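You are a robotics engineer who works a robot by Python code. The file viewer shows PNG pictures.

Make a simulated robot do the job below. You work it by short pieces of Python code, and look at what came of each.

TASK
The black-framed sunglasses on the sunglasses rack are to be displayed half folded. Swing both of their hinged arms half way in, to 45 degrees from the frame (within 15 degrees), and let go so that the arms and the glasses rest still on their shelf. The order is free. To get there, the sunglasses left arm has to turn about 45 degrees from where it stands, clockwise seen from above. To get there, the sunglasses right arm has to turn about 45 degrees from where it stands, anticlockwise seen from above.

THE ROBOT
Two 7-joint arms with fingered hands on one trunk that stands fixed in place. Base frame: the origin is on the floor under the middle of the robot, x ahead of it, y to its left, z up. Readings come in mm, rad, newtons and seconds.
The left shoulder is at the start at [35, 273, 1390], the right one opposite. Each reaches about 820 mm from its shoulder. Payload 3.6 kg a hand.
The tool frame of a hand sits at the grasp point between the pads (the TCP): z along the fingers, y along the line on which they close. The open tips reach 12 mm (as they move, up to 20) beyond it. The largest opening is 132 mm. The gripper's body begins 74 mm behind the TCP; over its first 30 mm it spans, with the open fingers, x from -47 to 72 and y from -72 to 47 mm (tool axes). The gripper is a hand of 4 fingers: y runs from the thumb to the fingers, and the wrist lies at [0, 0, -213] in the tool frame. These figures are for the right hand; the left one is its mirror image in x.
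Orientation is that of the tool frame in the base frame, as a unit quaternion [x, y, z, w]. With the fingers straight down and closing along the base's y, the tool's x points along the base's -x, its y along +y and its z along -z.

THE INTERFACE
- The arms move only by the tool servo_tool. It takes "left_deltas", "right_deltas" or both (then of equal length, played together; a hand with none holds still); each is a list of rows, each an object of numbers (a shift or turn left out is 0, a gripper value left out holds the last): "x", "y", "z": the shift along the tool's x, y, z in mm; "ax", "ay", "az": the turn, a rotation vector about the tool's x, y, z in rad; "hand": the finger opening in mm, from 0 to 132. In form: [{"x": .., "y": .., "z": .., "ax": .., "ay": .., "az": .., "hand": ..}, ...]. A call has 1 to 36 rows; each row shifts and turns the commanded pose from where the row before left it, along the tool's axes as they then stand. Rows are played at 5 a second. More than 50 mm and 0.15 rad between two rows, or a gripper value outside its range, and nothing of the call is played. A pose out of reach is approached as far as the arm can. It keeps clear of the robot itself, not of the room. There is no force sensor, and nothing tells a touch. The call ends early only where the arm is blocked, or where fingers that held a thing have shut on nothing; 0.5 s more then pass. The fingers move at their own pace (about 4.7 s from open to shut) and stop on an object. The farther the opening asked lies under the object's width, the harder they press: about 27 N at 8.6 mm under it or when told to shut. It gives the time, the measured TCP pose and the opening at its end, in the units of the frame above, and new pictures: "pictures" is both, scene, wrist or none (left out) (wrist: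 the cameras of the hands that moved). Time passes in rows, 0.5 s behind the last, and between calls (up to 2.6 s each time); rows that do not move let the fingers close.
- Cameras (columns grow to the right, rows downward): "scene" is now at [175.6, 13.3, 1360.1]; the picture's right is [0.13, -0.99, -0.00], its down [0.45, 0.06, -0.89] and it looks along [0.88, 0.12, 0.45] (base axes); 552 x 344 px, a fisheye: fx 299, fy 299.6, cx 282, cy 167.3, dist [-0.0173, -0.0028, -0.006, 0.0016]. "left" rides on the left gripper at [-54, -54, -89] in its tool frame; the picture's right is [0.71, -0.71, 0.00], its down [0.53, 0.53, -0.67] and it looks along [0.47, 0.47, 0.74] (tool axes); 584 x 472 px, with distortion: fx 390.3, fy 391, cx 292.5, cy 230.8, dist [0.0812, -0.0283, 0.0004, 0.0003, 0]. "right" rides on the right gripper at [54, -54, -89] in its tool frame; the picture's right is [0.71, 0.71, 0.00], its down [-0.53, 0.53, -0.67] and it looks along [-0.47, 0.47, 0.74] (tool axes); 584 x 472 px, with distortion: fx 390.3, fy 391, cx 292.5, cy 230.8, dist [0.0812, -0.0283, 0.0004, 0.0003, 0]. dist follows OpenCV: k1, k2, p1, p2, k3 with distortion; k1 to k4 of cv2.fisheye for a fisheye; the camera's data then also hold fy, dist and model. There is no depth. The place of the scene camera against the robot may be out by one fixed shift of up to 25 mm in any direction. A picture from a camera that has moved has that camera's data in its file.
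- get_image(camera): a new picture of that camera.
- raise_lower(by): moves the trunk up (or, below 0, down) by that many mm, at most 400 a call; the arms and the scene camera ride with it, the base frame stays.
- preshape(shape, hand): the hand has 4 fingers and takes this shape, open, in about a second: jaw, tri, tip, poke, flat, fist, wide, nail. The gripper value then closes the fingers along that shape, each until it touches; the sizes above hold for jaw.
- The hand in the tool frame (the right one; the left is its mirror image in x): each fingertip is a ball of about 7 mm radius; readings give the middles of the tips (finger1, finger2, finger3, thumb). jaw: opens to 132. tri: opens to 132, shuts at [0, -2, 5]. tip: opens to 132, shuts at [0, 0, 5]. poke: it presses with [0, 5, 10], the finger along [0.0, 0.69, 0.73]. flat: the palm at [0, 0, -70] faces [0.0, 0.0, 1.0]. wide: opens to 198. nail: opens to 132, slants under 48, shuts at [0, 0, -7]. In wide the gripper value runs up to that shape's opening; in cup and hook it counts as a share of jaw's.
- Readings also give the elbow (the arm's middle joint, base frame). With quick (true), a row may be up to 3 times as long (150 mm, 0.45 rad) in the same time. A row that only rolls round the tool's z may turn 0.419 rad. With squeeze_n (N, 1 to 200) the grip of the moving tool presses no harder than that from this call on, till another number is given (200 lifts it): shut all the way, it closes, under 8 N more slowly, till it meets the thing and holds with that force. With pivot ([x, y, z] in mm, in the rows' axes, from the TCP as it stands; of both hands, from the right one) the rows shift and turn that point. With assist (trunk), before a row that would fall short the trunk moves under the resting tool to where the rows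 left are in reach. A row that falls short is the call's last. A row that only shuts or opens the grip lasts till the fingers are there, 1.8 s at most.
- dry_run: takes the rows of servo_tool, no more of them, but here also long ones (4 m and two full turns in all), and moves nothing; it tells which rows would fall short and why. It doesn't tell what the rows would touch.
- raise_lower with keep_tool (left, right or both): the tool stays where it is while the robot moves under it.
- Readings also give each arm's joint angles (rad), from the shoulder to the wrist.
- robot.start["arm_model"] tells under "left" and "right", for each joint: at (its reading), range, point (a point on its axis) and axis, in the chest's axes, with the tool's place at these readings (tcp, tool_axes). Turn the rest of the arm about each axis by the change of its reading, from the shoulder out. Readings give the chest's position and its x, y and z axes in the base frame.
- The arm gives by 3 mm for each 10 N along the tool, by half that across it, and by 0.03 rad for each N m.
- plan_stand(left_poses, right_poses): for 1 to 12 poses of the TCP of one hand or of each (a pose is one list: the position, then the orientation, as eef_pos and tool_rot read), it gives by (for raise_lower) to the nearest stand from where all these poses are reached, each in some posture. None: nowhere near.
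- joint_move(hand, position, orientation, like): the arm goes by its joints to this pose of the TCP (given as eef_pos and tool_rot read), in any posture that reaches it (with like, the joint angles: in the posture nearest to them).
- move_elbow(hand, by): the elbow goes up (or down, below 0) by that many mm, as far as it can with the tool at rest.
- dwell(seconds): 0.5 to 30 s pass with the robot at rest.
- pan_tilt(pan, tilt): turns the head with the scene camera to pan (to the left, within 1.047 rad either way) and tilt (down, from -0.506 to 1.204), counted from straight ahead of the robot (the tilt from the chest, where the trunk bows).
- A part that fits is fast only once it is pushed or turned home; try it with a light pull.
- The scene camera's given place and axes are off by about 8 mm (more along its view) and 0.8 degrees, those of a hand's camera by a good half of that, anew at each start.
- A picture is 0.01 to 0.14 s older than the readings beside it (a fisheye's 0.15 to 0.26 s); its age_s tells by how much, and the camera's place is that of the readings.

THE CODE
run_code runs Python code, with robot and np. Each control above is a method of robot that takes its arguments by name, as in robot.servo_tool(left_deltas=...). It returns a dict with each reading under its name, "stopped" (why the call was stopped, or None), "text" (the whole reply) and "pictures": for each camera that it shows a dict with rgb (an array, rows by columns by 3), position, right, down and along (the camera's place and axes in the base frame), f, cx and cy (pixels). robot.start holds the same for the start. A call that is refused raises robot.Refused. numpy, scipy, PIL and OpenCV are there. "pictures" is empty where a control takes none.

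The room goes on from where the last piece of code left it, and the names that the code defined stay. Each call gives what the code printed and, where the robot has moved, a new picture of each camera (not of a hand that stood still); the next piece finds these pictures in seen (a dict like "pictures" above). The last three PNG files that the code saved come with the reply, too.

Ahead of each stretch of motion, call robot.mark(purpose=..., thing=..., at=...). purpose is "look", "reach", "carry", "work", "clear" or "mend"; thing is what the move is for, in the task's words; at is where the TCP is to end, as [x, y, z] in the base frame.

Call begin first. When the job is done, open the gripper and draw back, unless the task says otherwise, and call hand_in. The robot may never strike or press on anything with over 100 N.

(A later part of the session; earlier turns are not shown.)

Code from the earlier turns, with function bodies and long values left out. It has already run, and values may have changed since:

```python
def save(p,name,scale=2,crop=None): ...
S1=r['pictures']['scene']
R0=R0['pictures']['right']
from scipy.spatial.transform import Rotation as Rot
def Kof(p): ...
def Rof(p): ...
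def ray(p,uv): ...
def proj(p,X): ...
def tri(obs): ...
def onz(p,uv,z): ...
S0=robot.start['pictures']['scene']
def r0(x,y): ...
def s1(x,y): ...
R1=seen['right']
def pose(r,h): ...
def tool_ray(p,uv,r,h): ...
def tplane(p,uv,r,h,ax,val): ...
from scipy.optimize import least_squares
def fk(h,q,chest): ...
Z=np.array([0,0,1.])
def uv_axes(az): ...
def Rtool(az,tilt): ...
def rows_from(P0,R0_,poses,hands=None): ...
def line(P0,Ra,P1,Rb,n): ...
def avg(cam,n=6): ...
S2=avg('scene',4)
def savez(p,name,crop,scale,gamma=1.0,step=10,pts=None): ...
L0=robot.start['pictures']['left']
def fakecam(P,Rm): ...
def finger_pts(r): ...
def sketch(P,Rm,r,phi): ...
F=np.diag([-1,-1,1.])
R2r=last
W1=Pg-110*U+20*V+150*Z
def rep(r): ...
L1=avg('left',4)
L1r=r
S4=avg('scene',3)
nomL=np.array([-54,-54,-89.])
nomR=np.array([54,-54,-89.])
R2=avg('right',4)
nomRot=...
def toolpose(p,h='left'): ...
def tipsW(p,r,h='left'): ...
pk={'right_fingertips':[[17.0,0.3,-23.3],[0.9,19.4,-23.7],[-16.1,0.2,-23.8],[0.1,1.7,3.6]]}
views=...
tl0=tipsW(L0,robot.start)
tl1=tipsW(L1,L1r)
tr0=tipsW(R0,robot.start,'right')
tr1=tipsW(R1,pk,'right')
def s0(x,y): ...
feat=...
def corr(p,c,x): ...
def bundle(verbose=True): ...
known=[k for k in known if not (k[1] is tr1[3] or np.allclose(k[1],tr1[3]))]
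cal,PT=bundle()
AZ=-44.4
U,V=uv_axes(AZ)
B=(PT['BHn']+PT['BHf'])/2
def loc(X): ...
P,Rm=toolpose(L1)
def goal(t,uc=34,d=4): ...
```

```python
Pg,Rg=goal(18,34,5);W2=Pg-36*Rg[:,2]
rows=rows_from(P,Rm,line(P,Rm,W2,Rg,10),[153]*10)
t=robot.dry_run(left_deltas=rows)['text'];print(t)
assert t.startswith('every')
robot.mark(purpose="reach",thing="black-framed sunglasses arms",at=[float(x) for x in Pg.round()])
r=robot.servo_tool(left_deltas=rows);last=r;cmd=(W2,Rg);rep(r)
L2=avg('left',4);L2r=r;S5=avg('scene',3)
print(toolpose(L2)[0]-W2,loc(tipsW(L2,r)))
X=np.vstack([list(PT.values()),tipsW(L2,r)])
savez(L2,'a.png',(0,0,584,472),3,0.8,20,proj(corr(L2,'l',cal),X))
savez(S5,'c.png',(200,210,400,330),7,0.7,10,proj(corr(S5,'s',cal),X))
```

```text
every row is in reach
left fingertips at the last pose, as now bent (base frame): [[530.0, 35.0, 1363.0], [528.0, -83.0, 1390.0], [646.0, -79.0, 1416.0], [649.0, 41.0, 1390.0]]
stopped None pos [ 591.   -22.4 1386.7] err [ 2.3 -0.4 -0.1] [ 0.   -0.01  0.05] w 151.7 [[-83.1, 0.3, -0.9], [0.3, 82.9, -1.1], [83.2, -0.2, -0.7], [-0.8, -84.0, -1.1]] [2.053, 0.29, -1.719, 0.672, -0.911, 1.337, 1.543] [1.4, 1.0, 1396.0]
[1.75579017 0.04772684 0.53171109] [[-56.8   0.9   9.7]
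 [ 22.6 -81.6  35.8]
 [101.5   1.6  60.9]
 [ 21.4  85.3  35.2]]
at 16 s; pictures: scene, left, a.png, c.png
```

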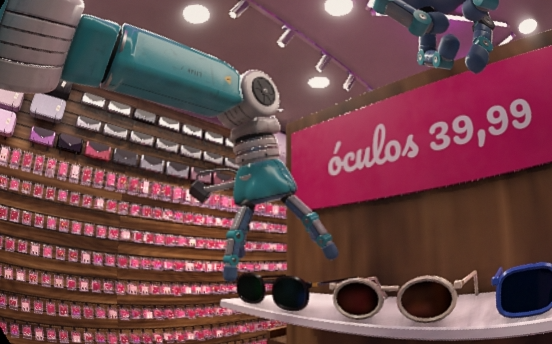

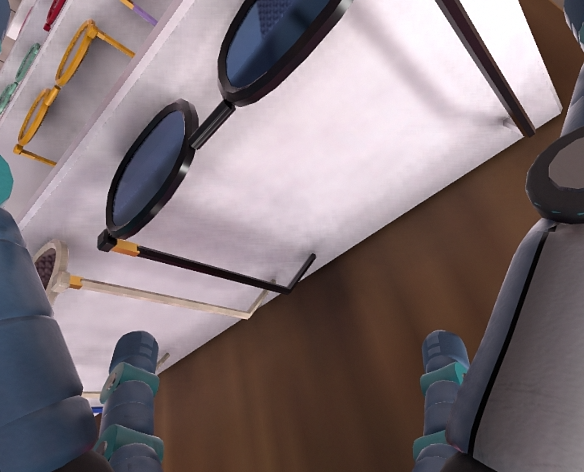

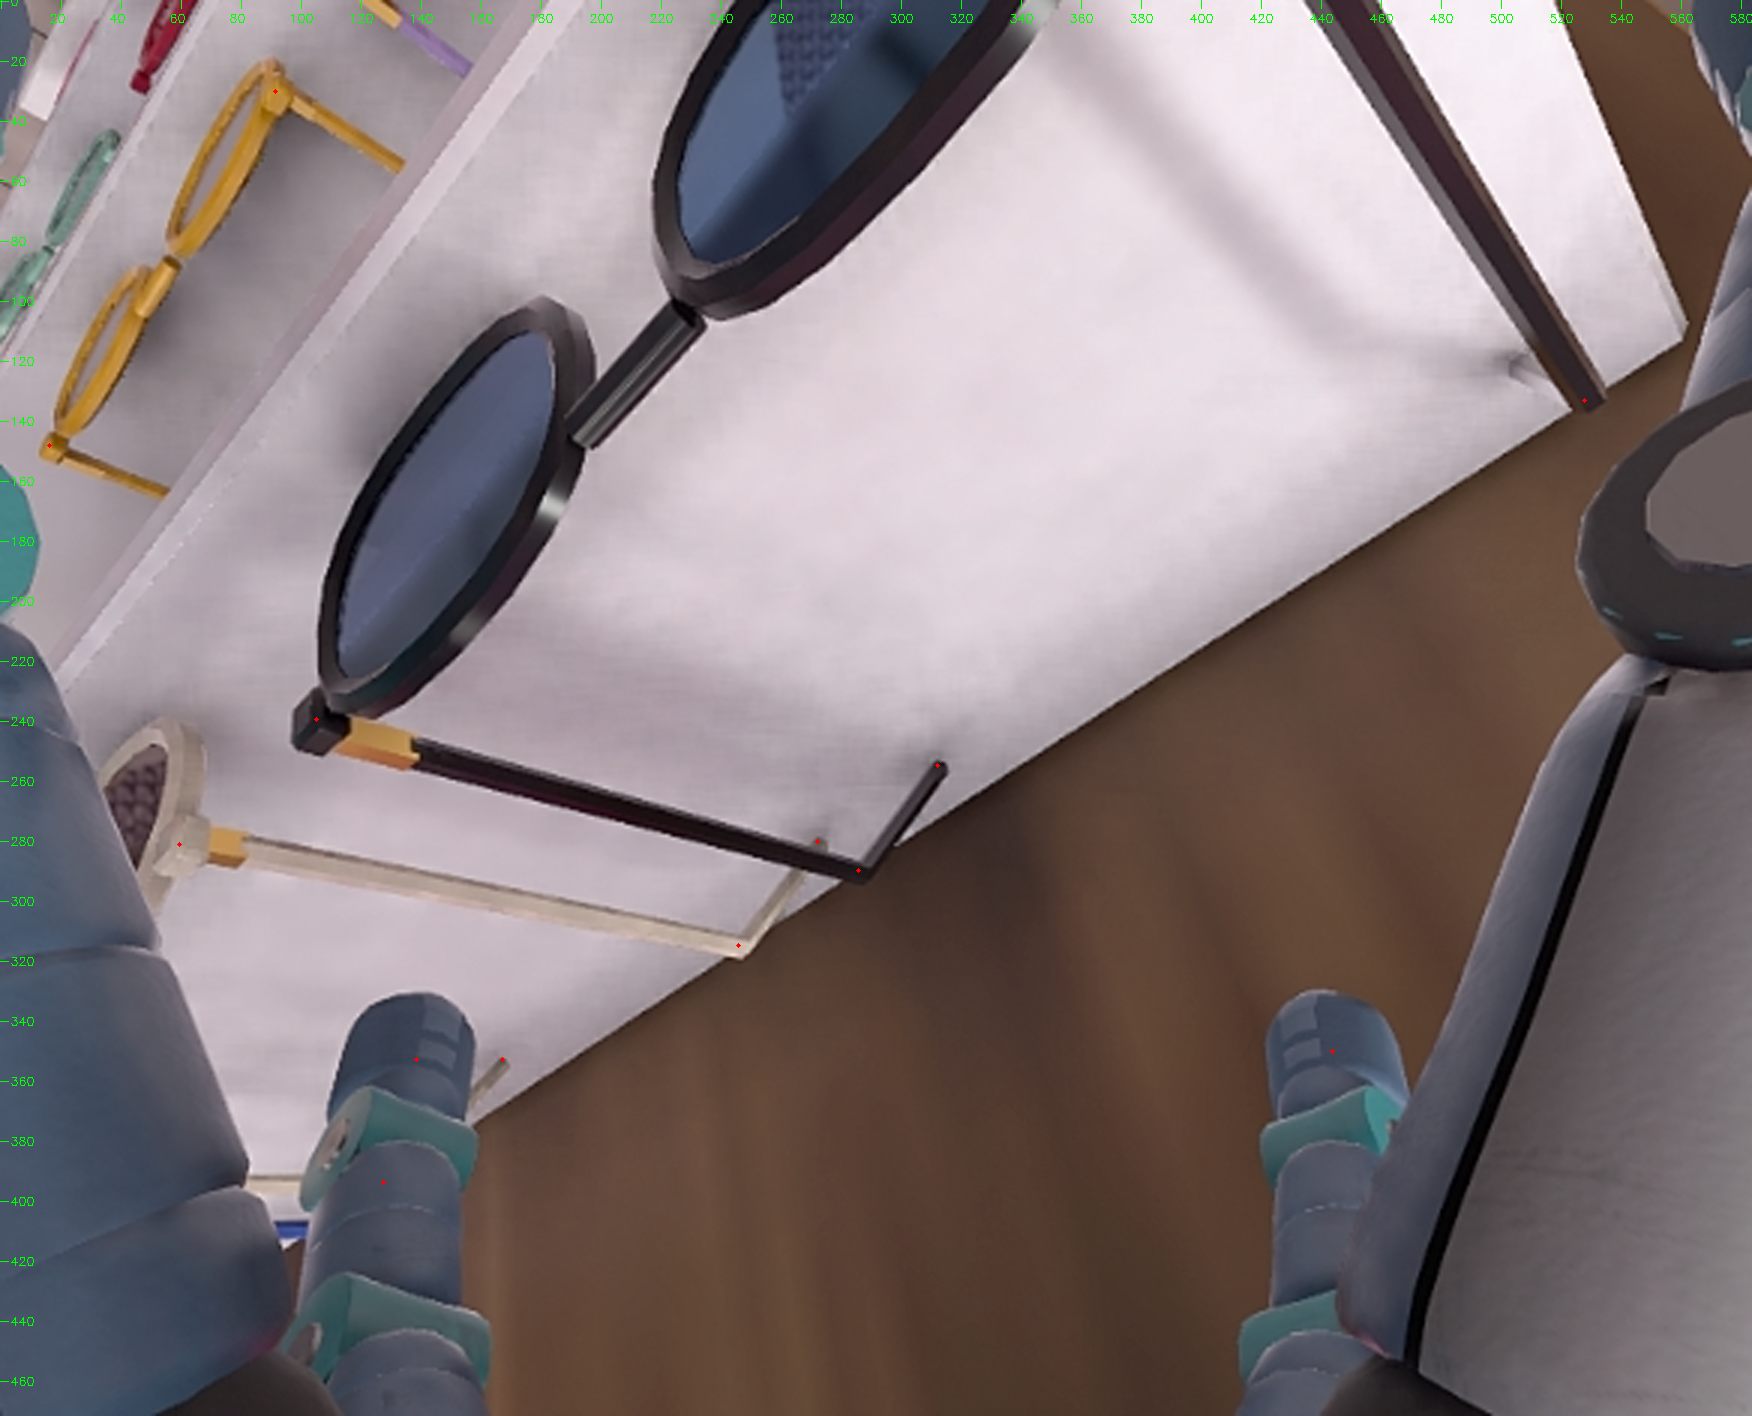

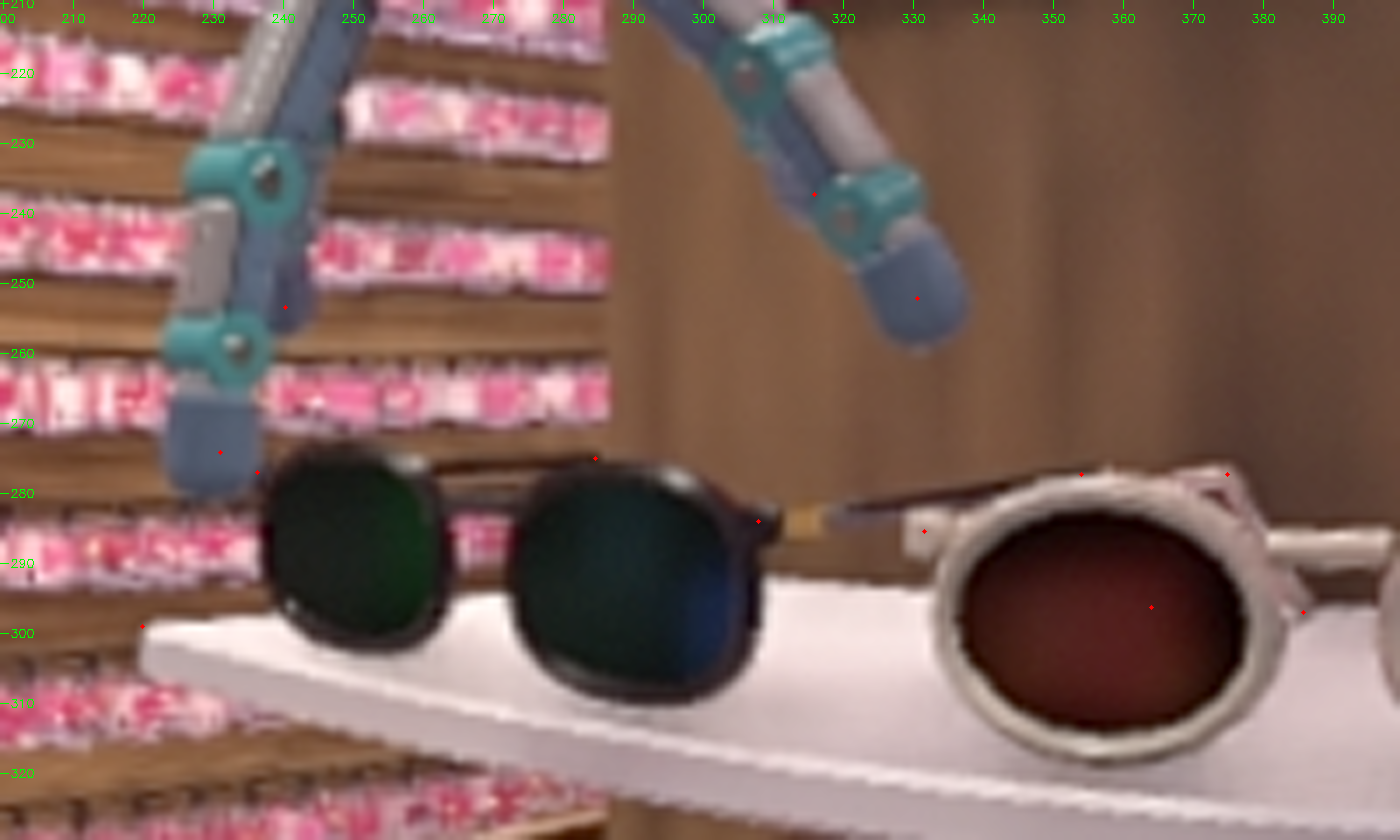

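```python
P,Rm=toolpose(L2)
rows=rows_from(P,Rm,line(P,Rm,Pg,Rg,5))
r=robot.servo_tool(left_deltas=rows);cmd=(Pg,Rg);rep(r)
assert r['stopped'] is None and np.linalg.norm(pose(r,'left')[0]-Pg)<4.5
robot.mark(purpose="work",thing="black-framed sunglasses arms",at=[float(x) for x in Pg.round()])
r=robot.servo_tool(left_deltas=[{'hand':h} for h in (148,143,138,134,130,126,122,118)],squeeze_n=3);last=r;rep(r)
def look(r,extra=None):
    L=avg('left',3);S=avg('scene',3)
    print('tool off',(toolpose(L)[0]-cmd[0]).round(1),'tips',loc(tipsW(L,r)).tolist())
    X=np.vstack([list(PT.values()),tipsW(L,r)]+([extra] if extra is not None else []))
    savez(L,'a.png',(0,0,584,472),3,0.8,20,proj(corr(L,'l',cal),X))
    savez(S,'c.png',(200,210,400,330),7,0.7,10,proj(corr(S,'s',cal),X))
    return L,S
c2=corr(L2,'l',cal)
BR=np.array([onz(c2,(193,144),1354),onz(c2,(229,104),1354)]);print(loc(BR))
L3,S6=look(r,BR);L3r=r
```

```text
stopped None pos [ 595.2  -30.7 1352.1] err [-1.4 -1.  -0.5] [ 0.   -0.01  0.05] w 151.7 [[-83.1, 0.3, -0.9], [0.3, 82.9, -1.1], [83.2, -0.2, -0.7], [-0.8, -84.0, -1.1]] [2.004, 0.258, -1.733, 0.679, -0.932, 1.278, 1.555] [1.3, 1.2, 1396.0]
stopped None pos [ 595.2  -31.  1351.8] err [-1.4 -1.3 -0.8] [ 0.   -0.01  0.05] w 120.7 [[-65.0, 0.3, 6.1], [-0.1, 64.6, 6.3], [66.0, 0.2, 6.3], [0.3, -66.1, 6.6]] [2.004, 0.257, -1.733, 0.679, -0.932, 1.276, 1.555] [1.3, 1.2, 1396.0]
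[[-0.8 -7.7  1.2]
 [-0.9 10.2  1.2]]
tool off [-1.2  0.4 -1.2] tips [[-28.6, -1.0, -27.3], [33.3, -65.2, -7.5], [96.0, -0.7, 13.0], [33.5, 65.5, -7.6]]
at 20 s; pictures: scene, left, a.png, c.png
```

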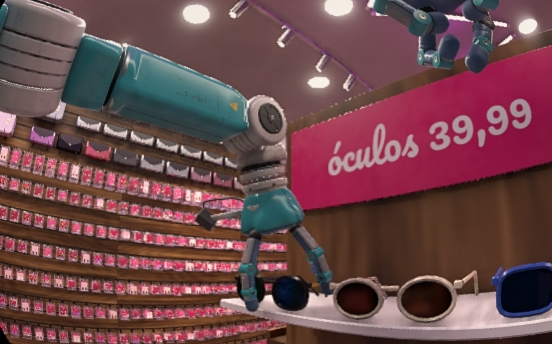

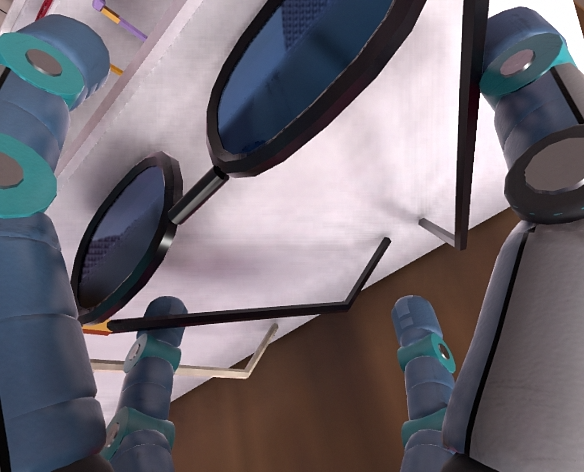

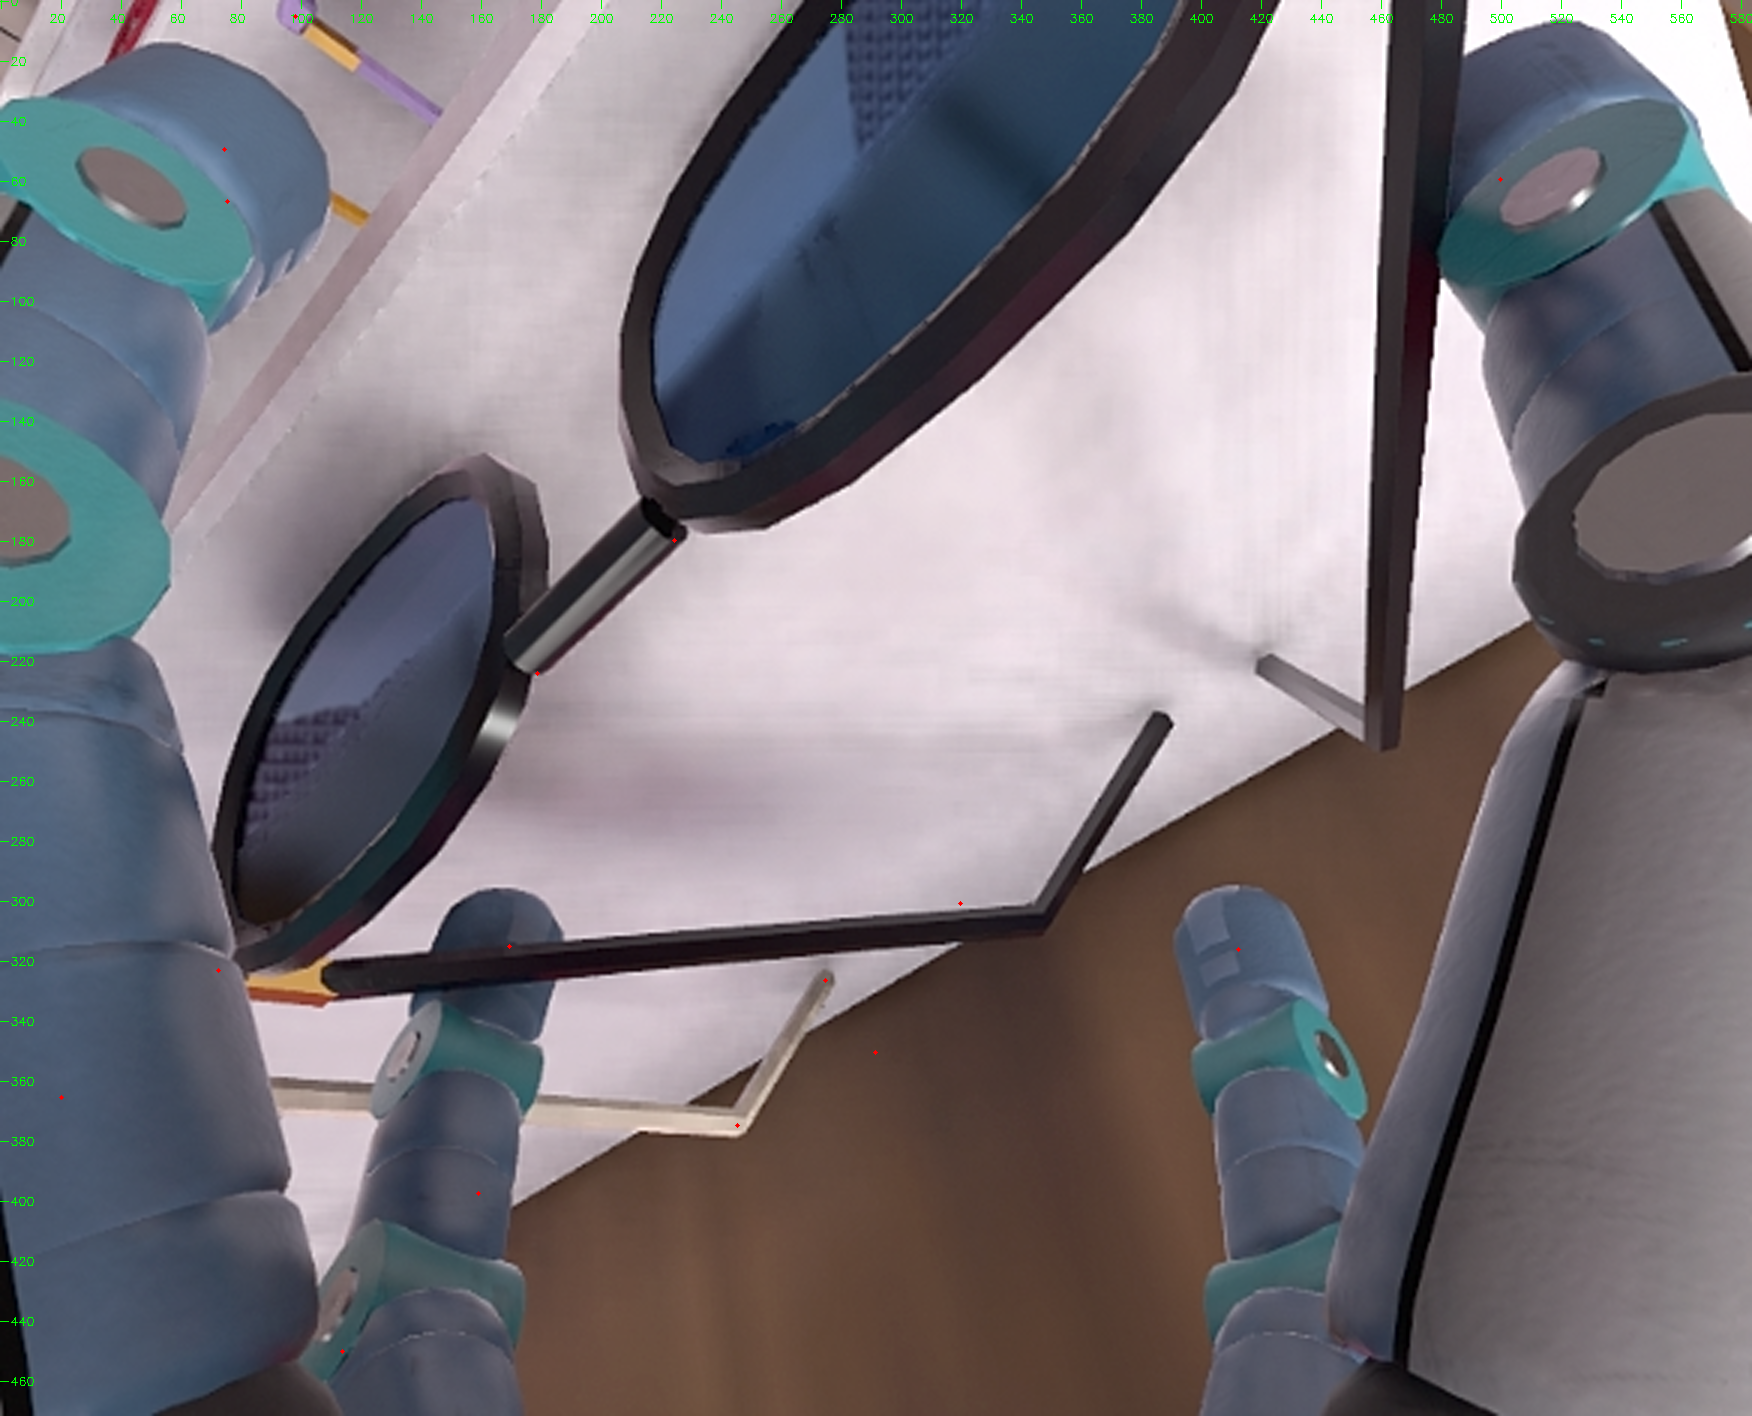

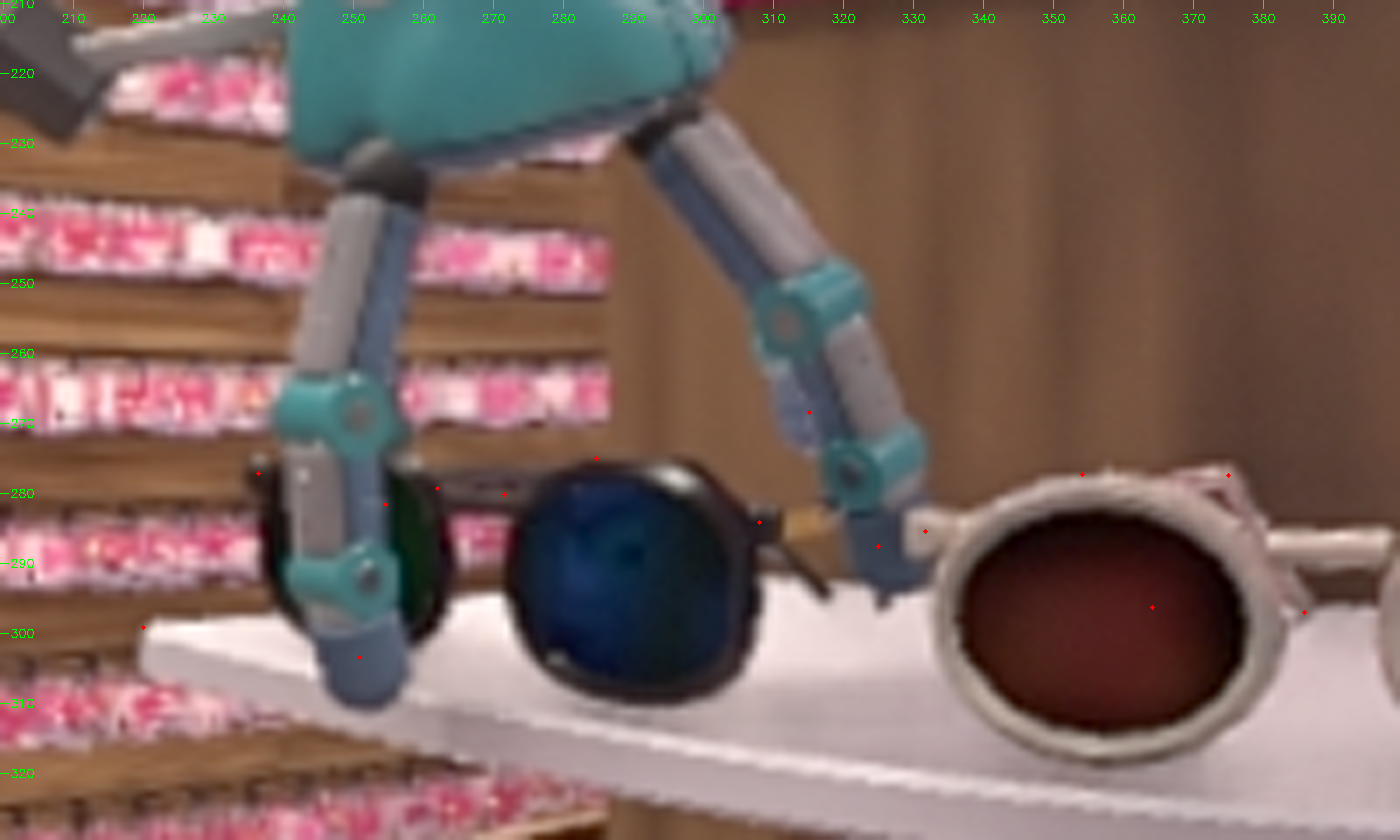

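```python
def meas(L,n1,n2,f1,f2,b1,b2,tn=None,tf=None):
    c=corr(L,'l',cal);g=lambda uv,z=B[2]:loc(onz(c,uv,z))
    a,b,cc,d,e,f=[g(x) for x in (n1,n2,f1,f2,b1,b2)]
    print('near',a,b,np.degrees(np.arctan2(b[1]-a[1],b[0]-a[0])).round(1),'far',cc,d,np.degrees(np.arctan2(d[1]-cc[1],d[0]-cc[0])).round(1),'bridge',e,f)
    if tn: print('tips',g(tn,1321),g(tf,1321))
meas(L3,(112,326),(346,306),(475,0),(460,246),(173,218),(222,173),(387,239),(421,220))
```

```text
near [ 11.6 -64.4   0. ] [ 87.9 -22.2   0. ] 28.9 far [ 9.3 65.2  0. ] [91.1 27.8  0. ] -24.6 bridge [-2.2 -7.7  0. ] [-1.8 10.6  0. ]
tips [114.4  -4.3 -31.8] [116.3  13.7 -31.8]
at 20 s; pictures: none, as the robot has not moved
```

```python
r=robot.servo_tool(left_deltas=[{'hand':h} for h in (114,110)],squeeze_n=3);last=r;rep(r)
L4,S7=look(r,BR);L4r=r
```

```text
stopped None pos [ 595.3  -31.  1351.9] err [-1.3 -1.3 -0.7] [ 0.   -0.01  0.05] w 107.9 [[-57.1, -0.9, 6.8], [0.2, 57.1, 6.1], [57.3, 0.2, 7.6], [0.4, -58.1, 6.5]] [2.004, 0.257, -1.733, 0.679, -0.932, 1.276, 1.555] [1.3, 1.2, 1396.0]
tool off [-1.2  0.4 -1.1] tips [[-20.9, 0.2, -25.4], [33.5, -57.7, -7.1], [88.2, -0.7, 9.1], [33.6, 57.5, -7.3]]
at 21 s; pictures: scene, left, a.png, c.png
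```

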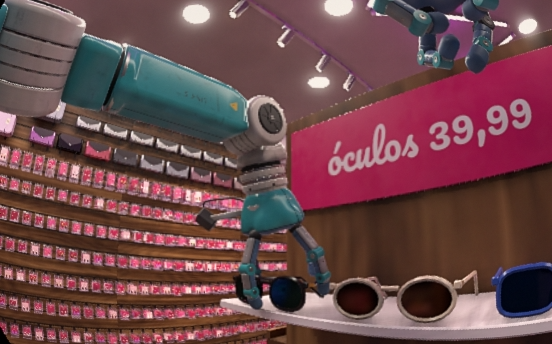

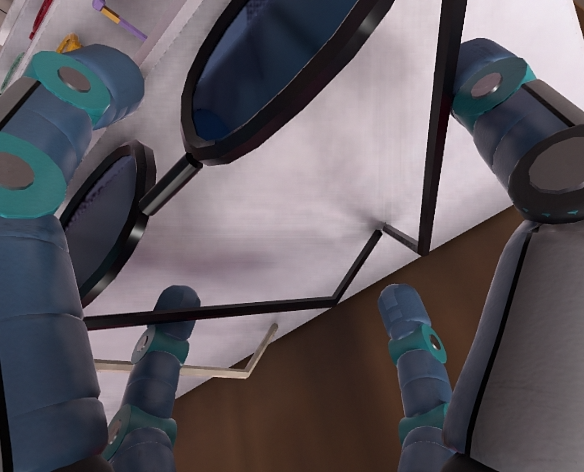

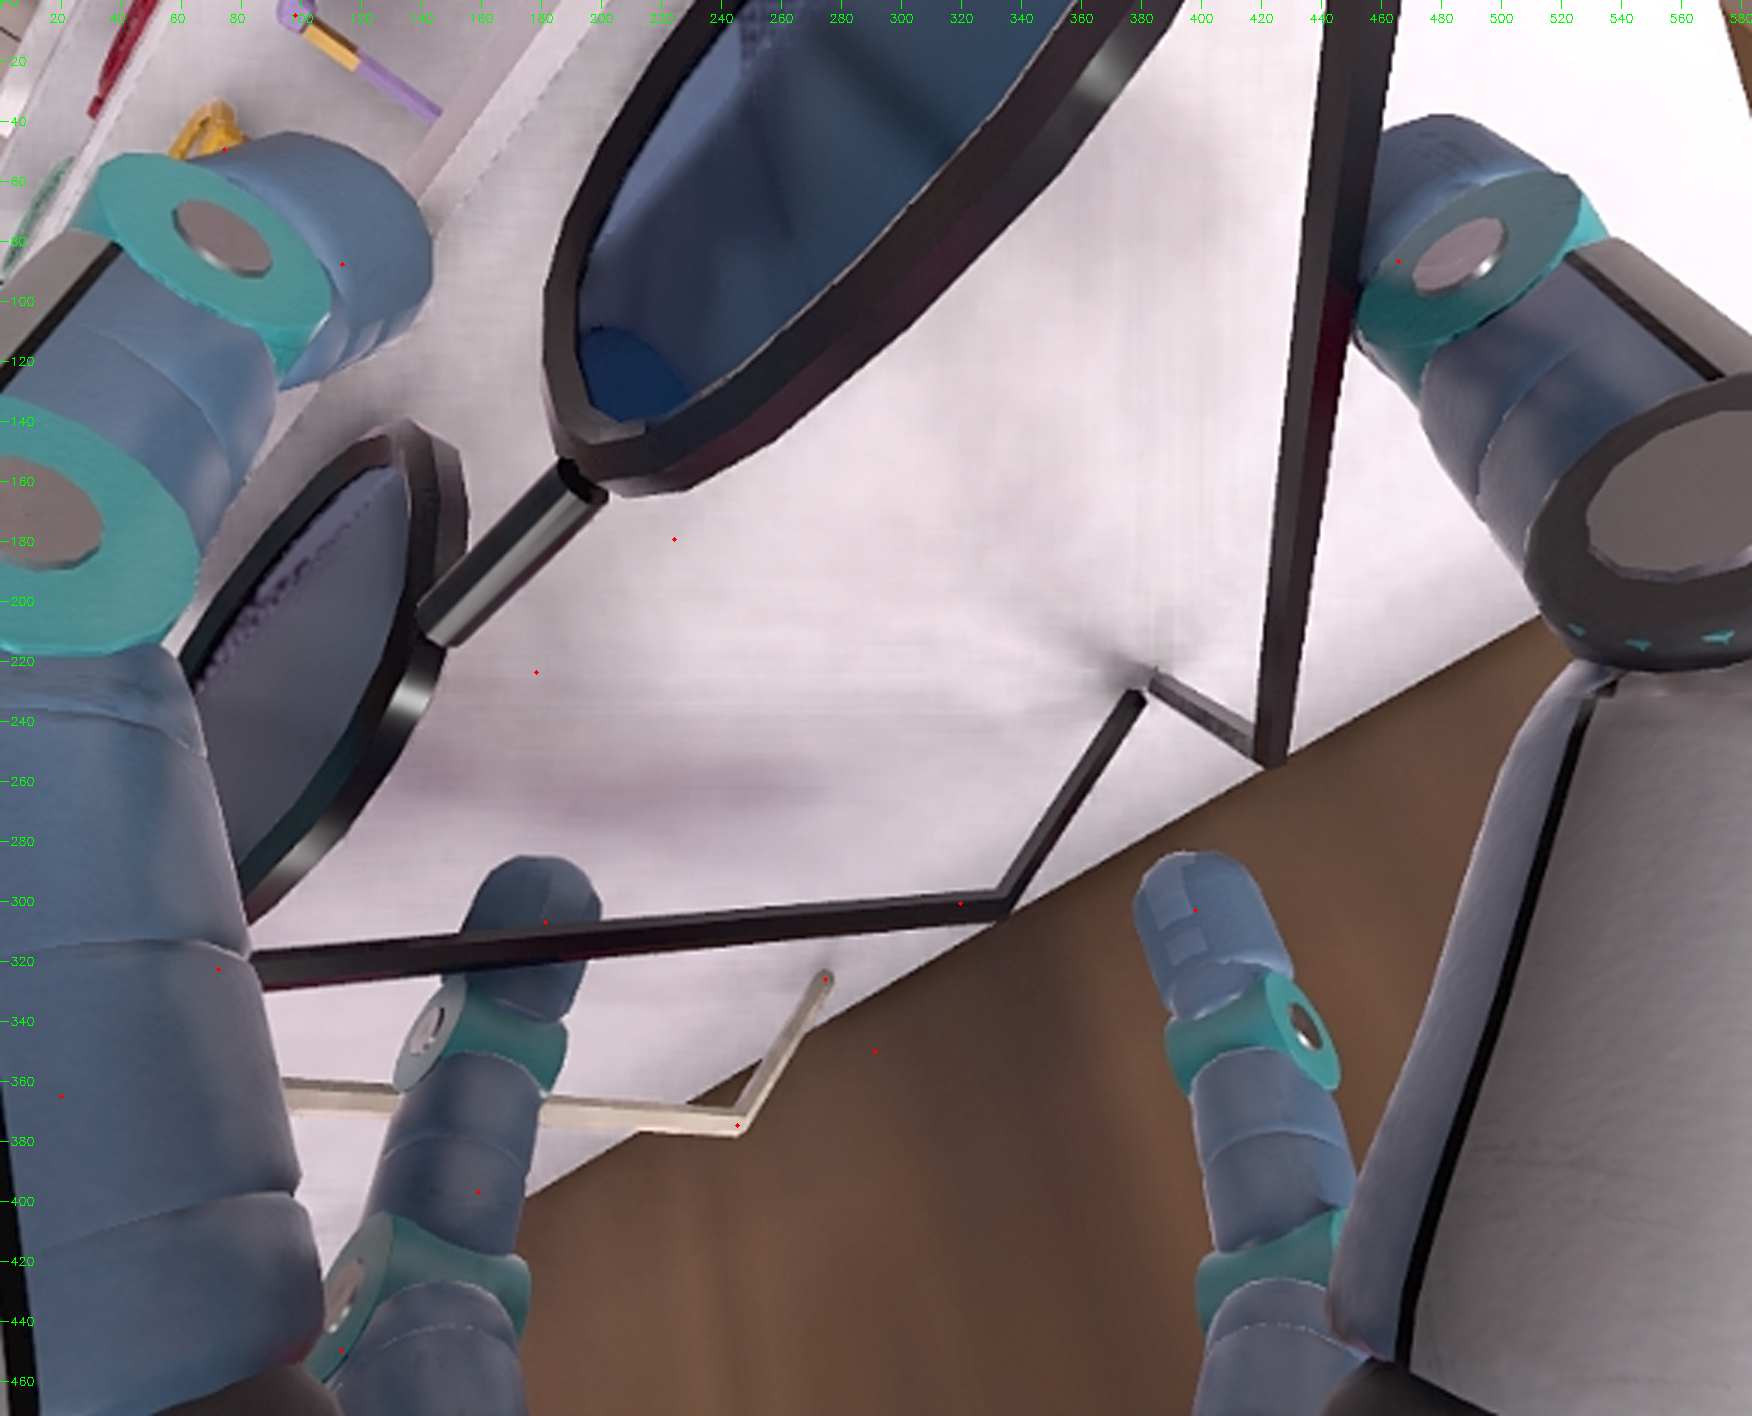

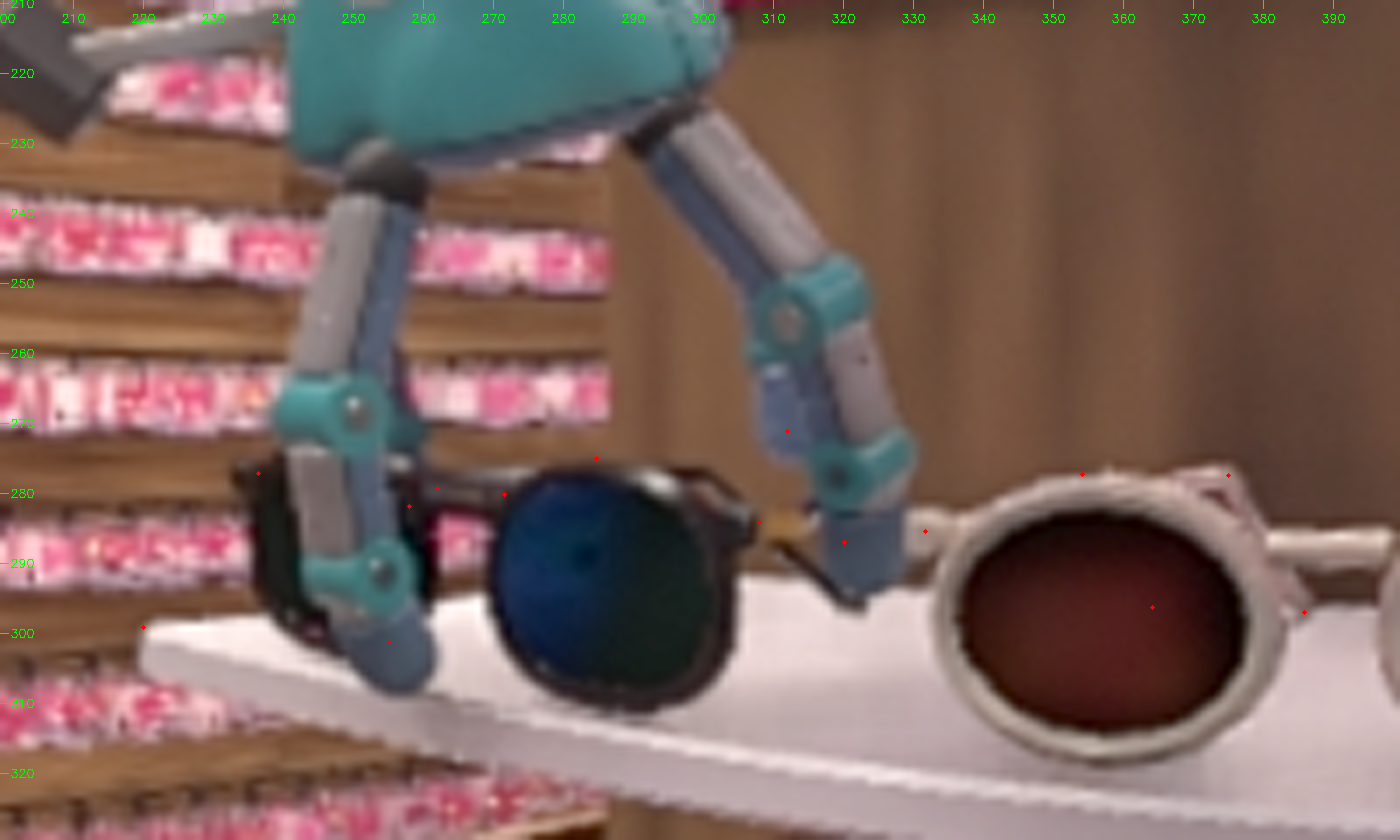

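```python
meas(L4,(88,323),(334,301),(453,0),(423,252),(145,209),(195,160),(378,232),(384,226))
c=corr(L4,'l',cal)
print('edge',loc(onz(c,(204,0),1319)),loc(onz(c,(139,76),1319)),loc(onz(c,(96,135),1319)),'bevel',loc(onz(c,(190,0),1318)))
savez(L4,'a.png',(320,200,450,315),10,0.7,10)
R3=avg('right',3);savez(R3,'b.png',(0,200,280,400),5,0.8,20)
```

```text
near [  4.2 -64.5   0. ] [ 78.8 -21.3   0. ] 30.1 far [ 6.1 62.7  0. ] [80.9 18.2  0. ] -30.7 bridge [-9.1 -8.   0. ] [-8.5 10.5  0. ]
tips [104.9  -3.2 -31.8] [103.4   1.1 -31.8]
edge [-13.6  26.5 -33.8] [-15.4   1.5 -33.8] [-15.4 -21.3 -33.8] bevel [-15.6  24.1 -34.8]
at 21 s; pictures: a.png, b.png
```

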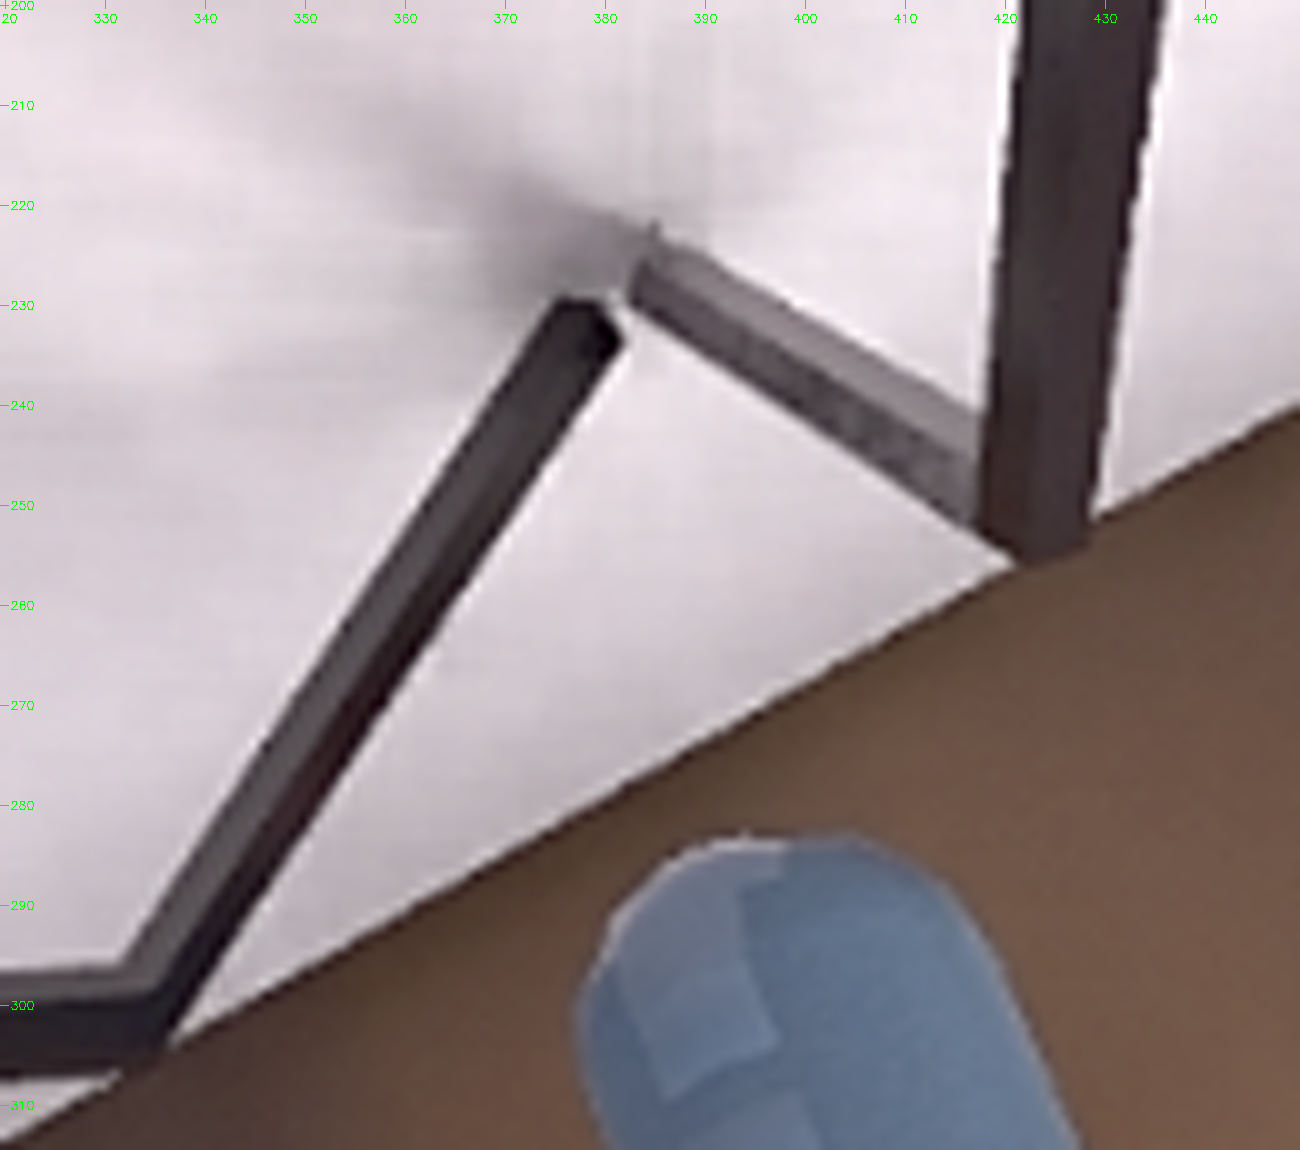

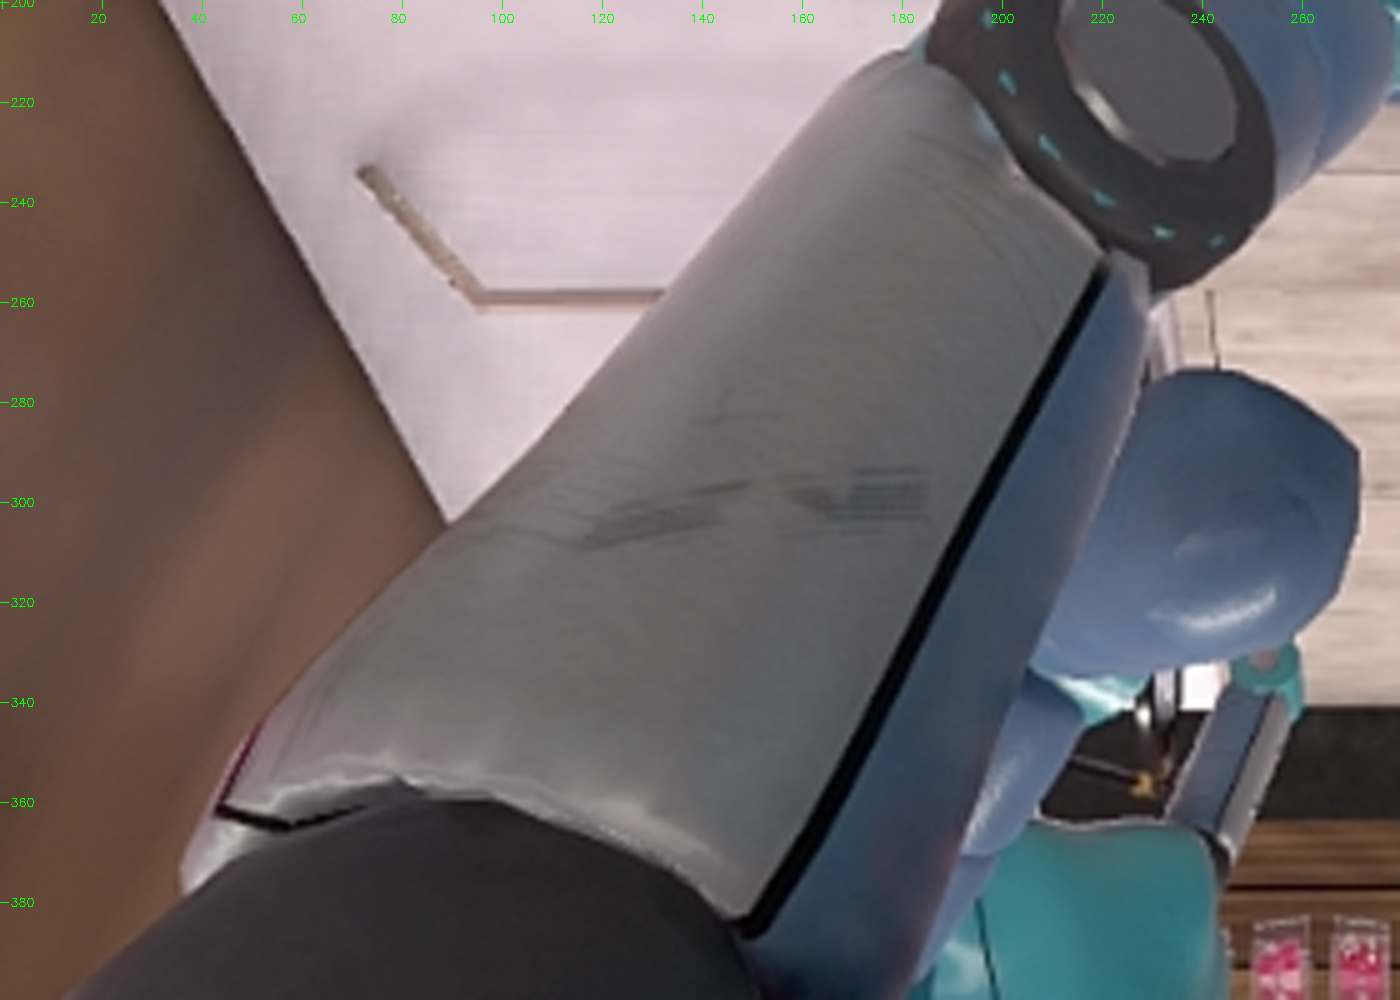

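```python
c=corr(L4,'l',cal)
def onu(p,uv,u0):
    o,d=ray(p,uv);t=(u0-(o-B)@U)/(d@U);return loc(o+t*d)
# rim outlines in the frame's plane
c1=corr(L1,'l',cal);cs=corr(S7,'s',cal);c3=corr(L3,'l',cal)
print('scene near rim',[onu(cs,uv,-8.5)[1:].tolist() for uv in [(270,294),(274,280),(281,276.5),(288,275.7),(296,277),(302,281),(305,294),(300,308),(289,311.3),(277,307)]])
print('L3 near lens inner',[onu(c3,uv,-3)[1:].tolist() for uv in [(153,166),(163,180),(163,210),(152,245),(132,277),(105,303),(82,307),(77,280),(90,238),(118,192)]])
def dense(pts,rad,step=4):
    o=[]
    for a,b in zip(pts[:-1],pts[1:]):
        n=max(2,int(np.linalg.norm(np.array(b)-a)/step)+1);o.append(np.linspace(a,b,n))
    X=np.vstack(o);return np.c_[X,np.full(len(X),rad)]
def hand_model(fingers,camxy):
    o=[]
    for d,f in zip(([1,0],[0,1],[-1,0],[0,-1]),fingers):
        f=np.array(f,float);X=np.c_[f[:,:1]*d,f[:,1]];o+= [dense(X[:3],10.5),dense(X[2:],8.5)]
    for z in (-82,-102):
        a=np.linspace(0,2*np.pi,16,endpoint=False);o.append(np.c_[32*np.cos(a),32*np.sin(a),np.full(16,z),np.full(16,13)])
    o.append(dense(np.array([[0,0,-110.],[0,0,-213]]),38,12))
    cx,cy=camxy;o.append(np.array([[cx*1.08,cy*1.08,-96,19]]));o.append(dense(np.array([[cx,cy,-100.],[cx*.5,cy*.5,-112]]),8))
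    return np.vstack(o)
curl=[[35,-80],[59,-37],[37,-20],[17,-23.5]];th=[[35,-80],[29,-31],[15,-9],[0,5]]
HR=hand_model([curl,curl,curl,th],(54,-54))
HL=hand_model([[[35,-80],[59,-37],[65,-11],[57.6,6.7]]]*4,(-54,-54))
def place(H,P,Rm): return np.c_[H[:,:3]@Rm.T+P,H[:,3]]
def W(u,v,z): return B+u*U+v*V+z*Z
def glasses(u0,v0,pn,pf):
    o=[];a=np.linspace(0,2*np.pi,40)
    for s,ph in((-1,pn),(1,pf)):
        o.append(np.c_[[W(u0-1.5,v0+s*35+25*np.cos(t),-12+20*np.sin(t)) for t in a],np.full(40,3)])
        e=U*np.cos(ph)-s*V*np.sin(ph);h=W(u0+2,v0+s*66,0);o.append(dense(np.array([h-4*U,h,h+98*e,h+130*e-32*Z]),3))
    return np.vstack(o)
def gap(A,Bm): return (np.linalg.norm(A[:,None,:3]-Bm[None,:,:3],axis=2)-A[:,None,3]-Bm[None,:,3]).min()
def shelfgap(A):
    l=(A[:,:3]-B)@np.array([U,V,Z]).T;lo=np.array([-16,-430,-47]);hi=np.array([150,90,-34])
    return (np.linalg.norm(l-np.clip(l,lo,hi),axis=1)-A[:,3]).min()
PL,RL=toolpose(L4)
LH=np.vstack([place(HL,PL,RL),place(HL,PL-5*U-8*V,RL)]);WG=glasses(-1.5,-165.5,0,0);BG=glasses(-7,0,.53,.53)
def Rright(az,pitch,roll):
    a,p=np.radians([az,pitch]);z=np.array([np.cos(a)*np.cos(p),np.sin(a)*np.cos(p),-np.sin(p)])
    x=np.array([np.sin(a),-np.cos(a),0]);return np.array([x,np.cross(z,x),z]).T@Rot.from_rotvec([0,0,np.radians(roll)]).as_matrix()
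notip=np.linalg.norm(HR[:,:3]-[0,0,5],axis=1)>23
for v0 in (-36,-30):
    out=[]
    for az in range(-10,41,10):
        for pitch in (15,25,35,45):
            for roll in range(-90,91,15):
                Rr=Rright(az,pitch,roll);Pr=W(-8.5,v0,17)-5*Rr[:,2];A=place(HR,Pr,Rr)
                g=[gap(A,LH),gap(A,WG),shelfgap(A),gap(A[notip],BG)];out.append((round(min(g),1),az,pitch,roll,np.round(g,1).tolist()))
    out.sort(reverse=True);print(v0);[print(o) for o in out[:8]]
```

```text
scene near rim [[-13.2, -15.5], [-20.1, 2.6], [-31.9, 7.6], [-43.2, 9.1], [-55.6, 8.1], [-64.5, 3.9], [-68.8, -10.7], [-61.6, -27.5], [-45.0, -33.4], [-25.4, -30.6]]
L3 near lens inner [[-14.1, -22.7], [-9.7, -13.8], [-10.4, -4.1], [-15.7, 3.1], [-24.8, 7.0], [-38.2, 7.4], [-52.0, 1.8], [-57.5, -10.1], [-50.9, -21.9], [-33.7, -28.2]]
-36
(np.float64(-0.8), 0, 15, 0, [-0.8, 12.5, 16.5, 10.6])
(np.float64(-0.8), -10, 15, -45, [-0.8, 10.8, 13.9, 0.3])
(np.float64(-1.0), -10, 15, -30, [-1.0, 22.6, 13.1, 4.4])
(np.float64(-1.2), -10, 15, -60, [-1.2, 1.1, 23.0, 1.4])
(np.float64(-1.3), 0, 15, 15, [-0.8, -1.3, 22.0, 6.7])
(np.float64(-2.5), 0, 15, 45, [-0.1, 0.0, 11.1, -2.5])
(np.float64(-2.9), 0, 25, 0, [-2.9, 18.7, 23.9, 14.1])
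(np.float64(-3.3), 0, 15, -75, [-3.3, -1.3, 22.0, 6.7])
-30
(np.float64(-2.9), -10, 15, -45, [-2.9, 13.3, 13.9, -2.7])
(np.float64(-3.3), -10, 15, -60, [-3.3, 2.2, 23.0, -3.2])
(np.float64(-4.3), 0, 15, 0, [-4.3, 13.9, 16.5, 11.4])
(np.float64(-5.3), 10, 25, 30, [-4.5, -5.3, 31.5, 0.5])
(np.float64(-5.5), 10, 15, 15, [-5.5, -0.4, 19.8, 4.3])
(np.float64(-5.5), 0, 15, 15, [-5.5, -0.1, 22.0, 3.1])
(np.float64(-5.9), -10, 15, -30, [-5.9, 26.3, 13.1, 3.4])
(np.float64(-6.2), 0, 25, 0, [-6.2, 20.2, 23.9, 13.8])
at 21 s; pictures: none, as the robot has not moved
```

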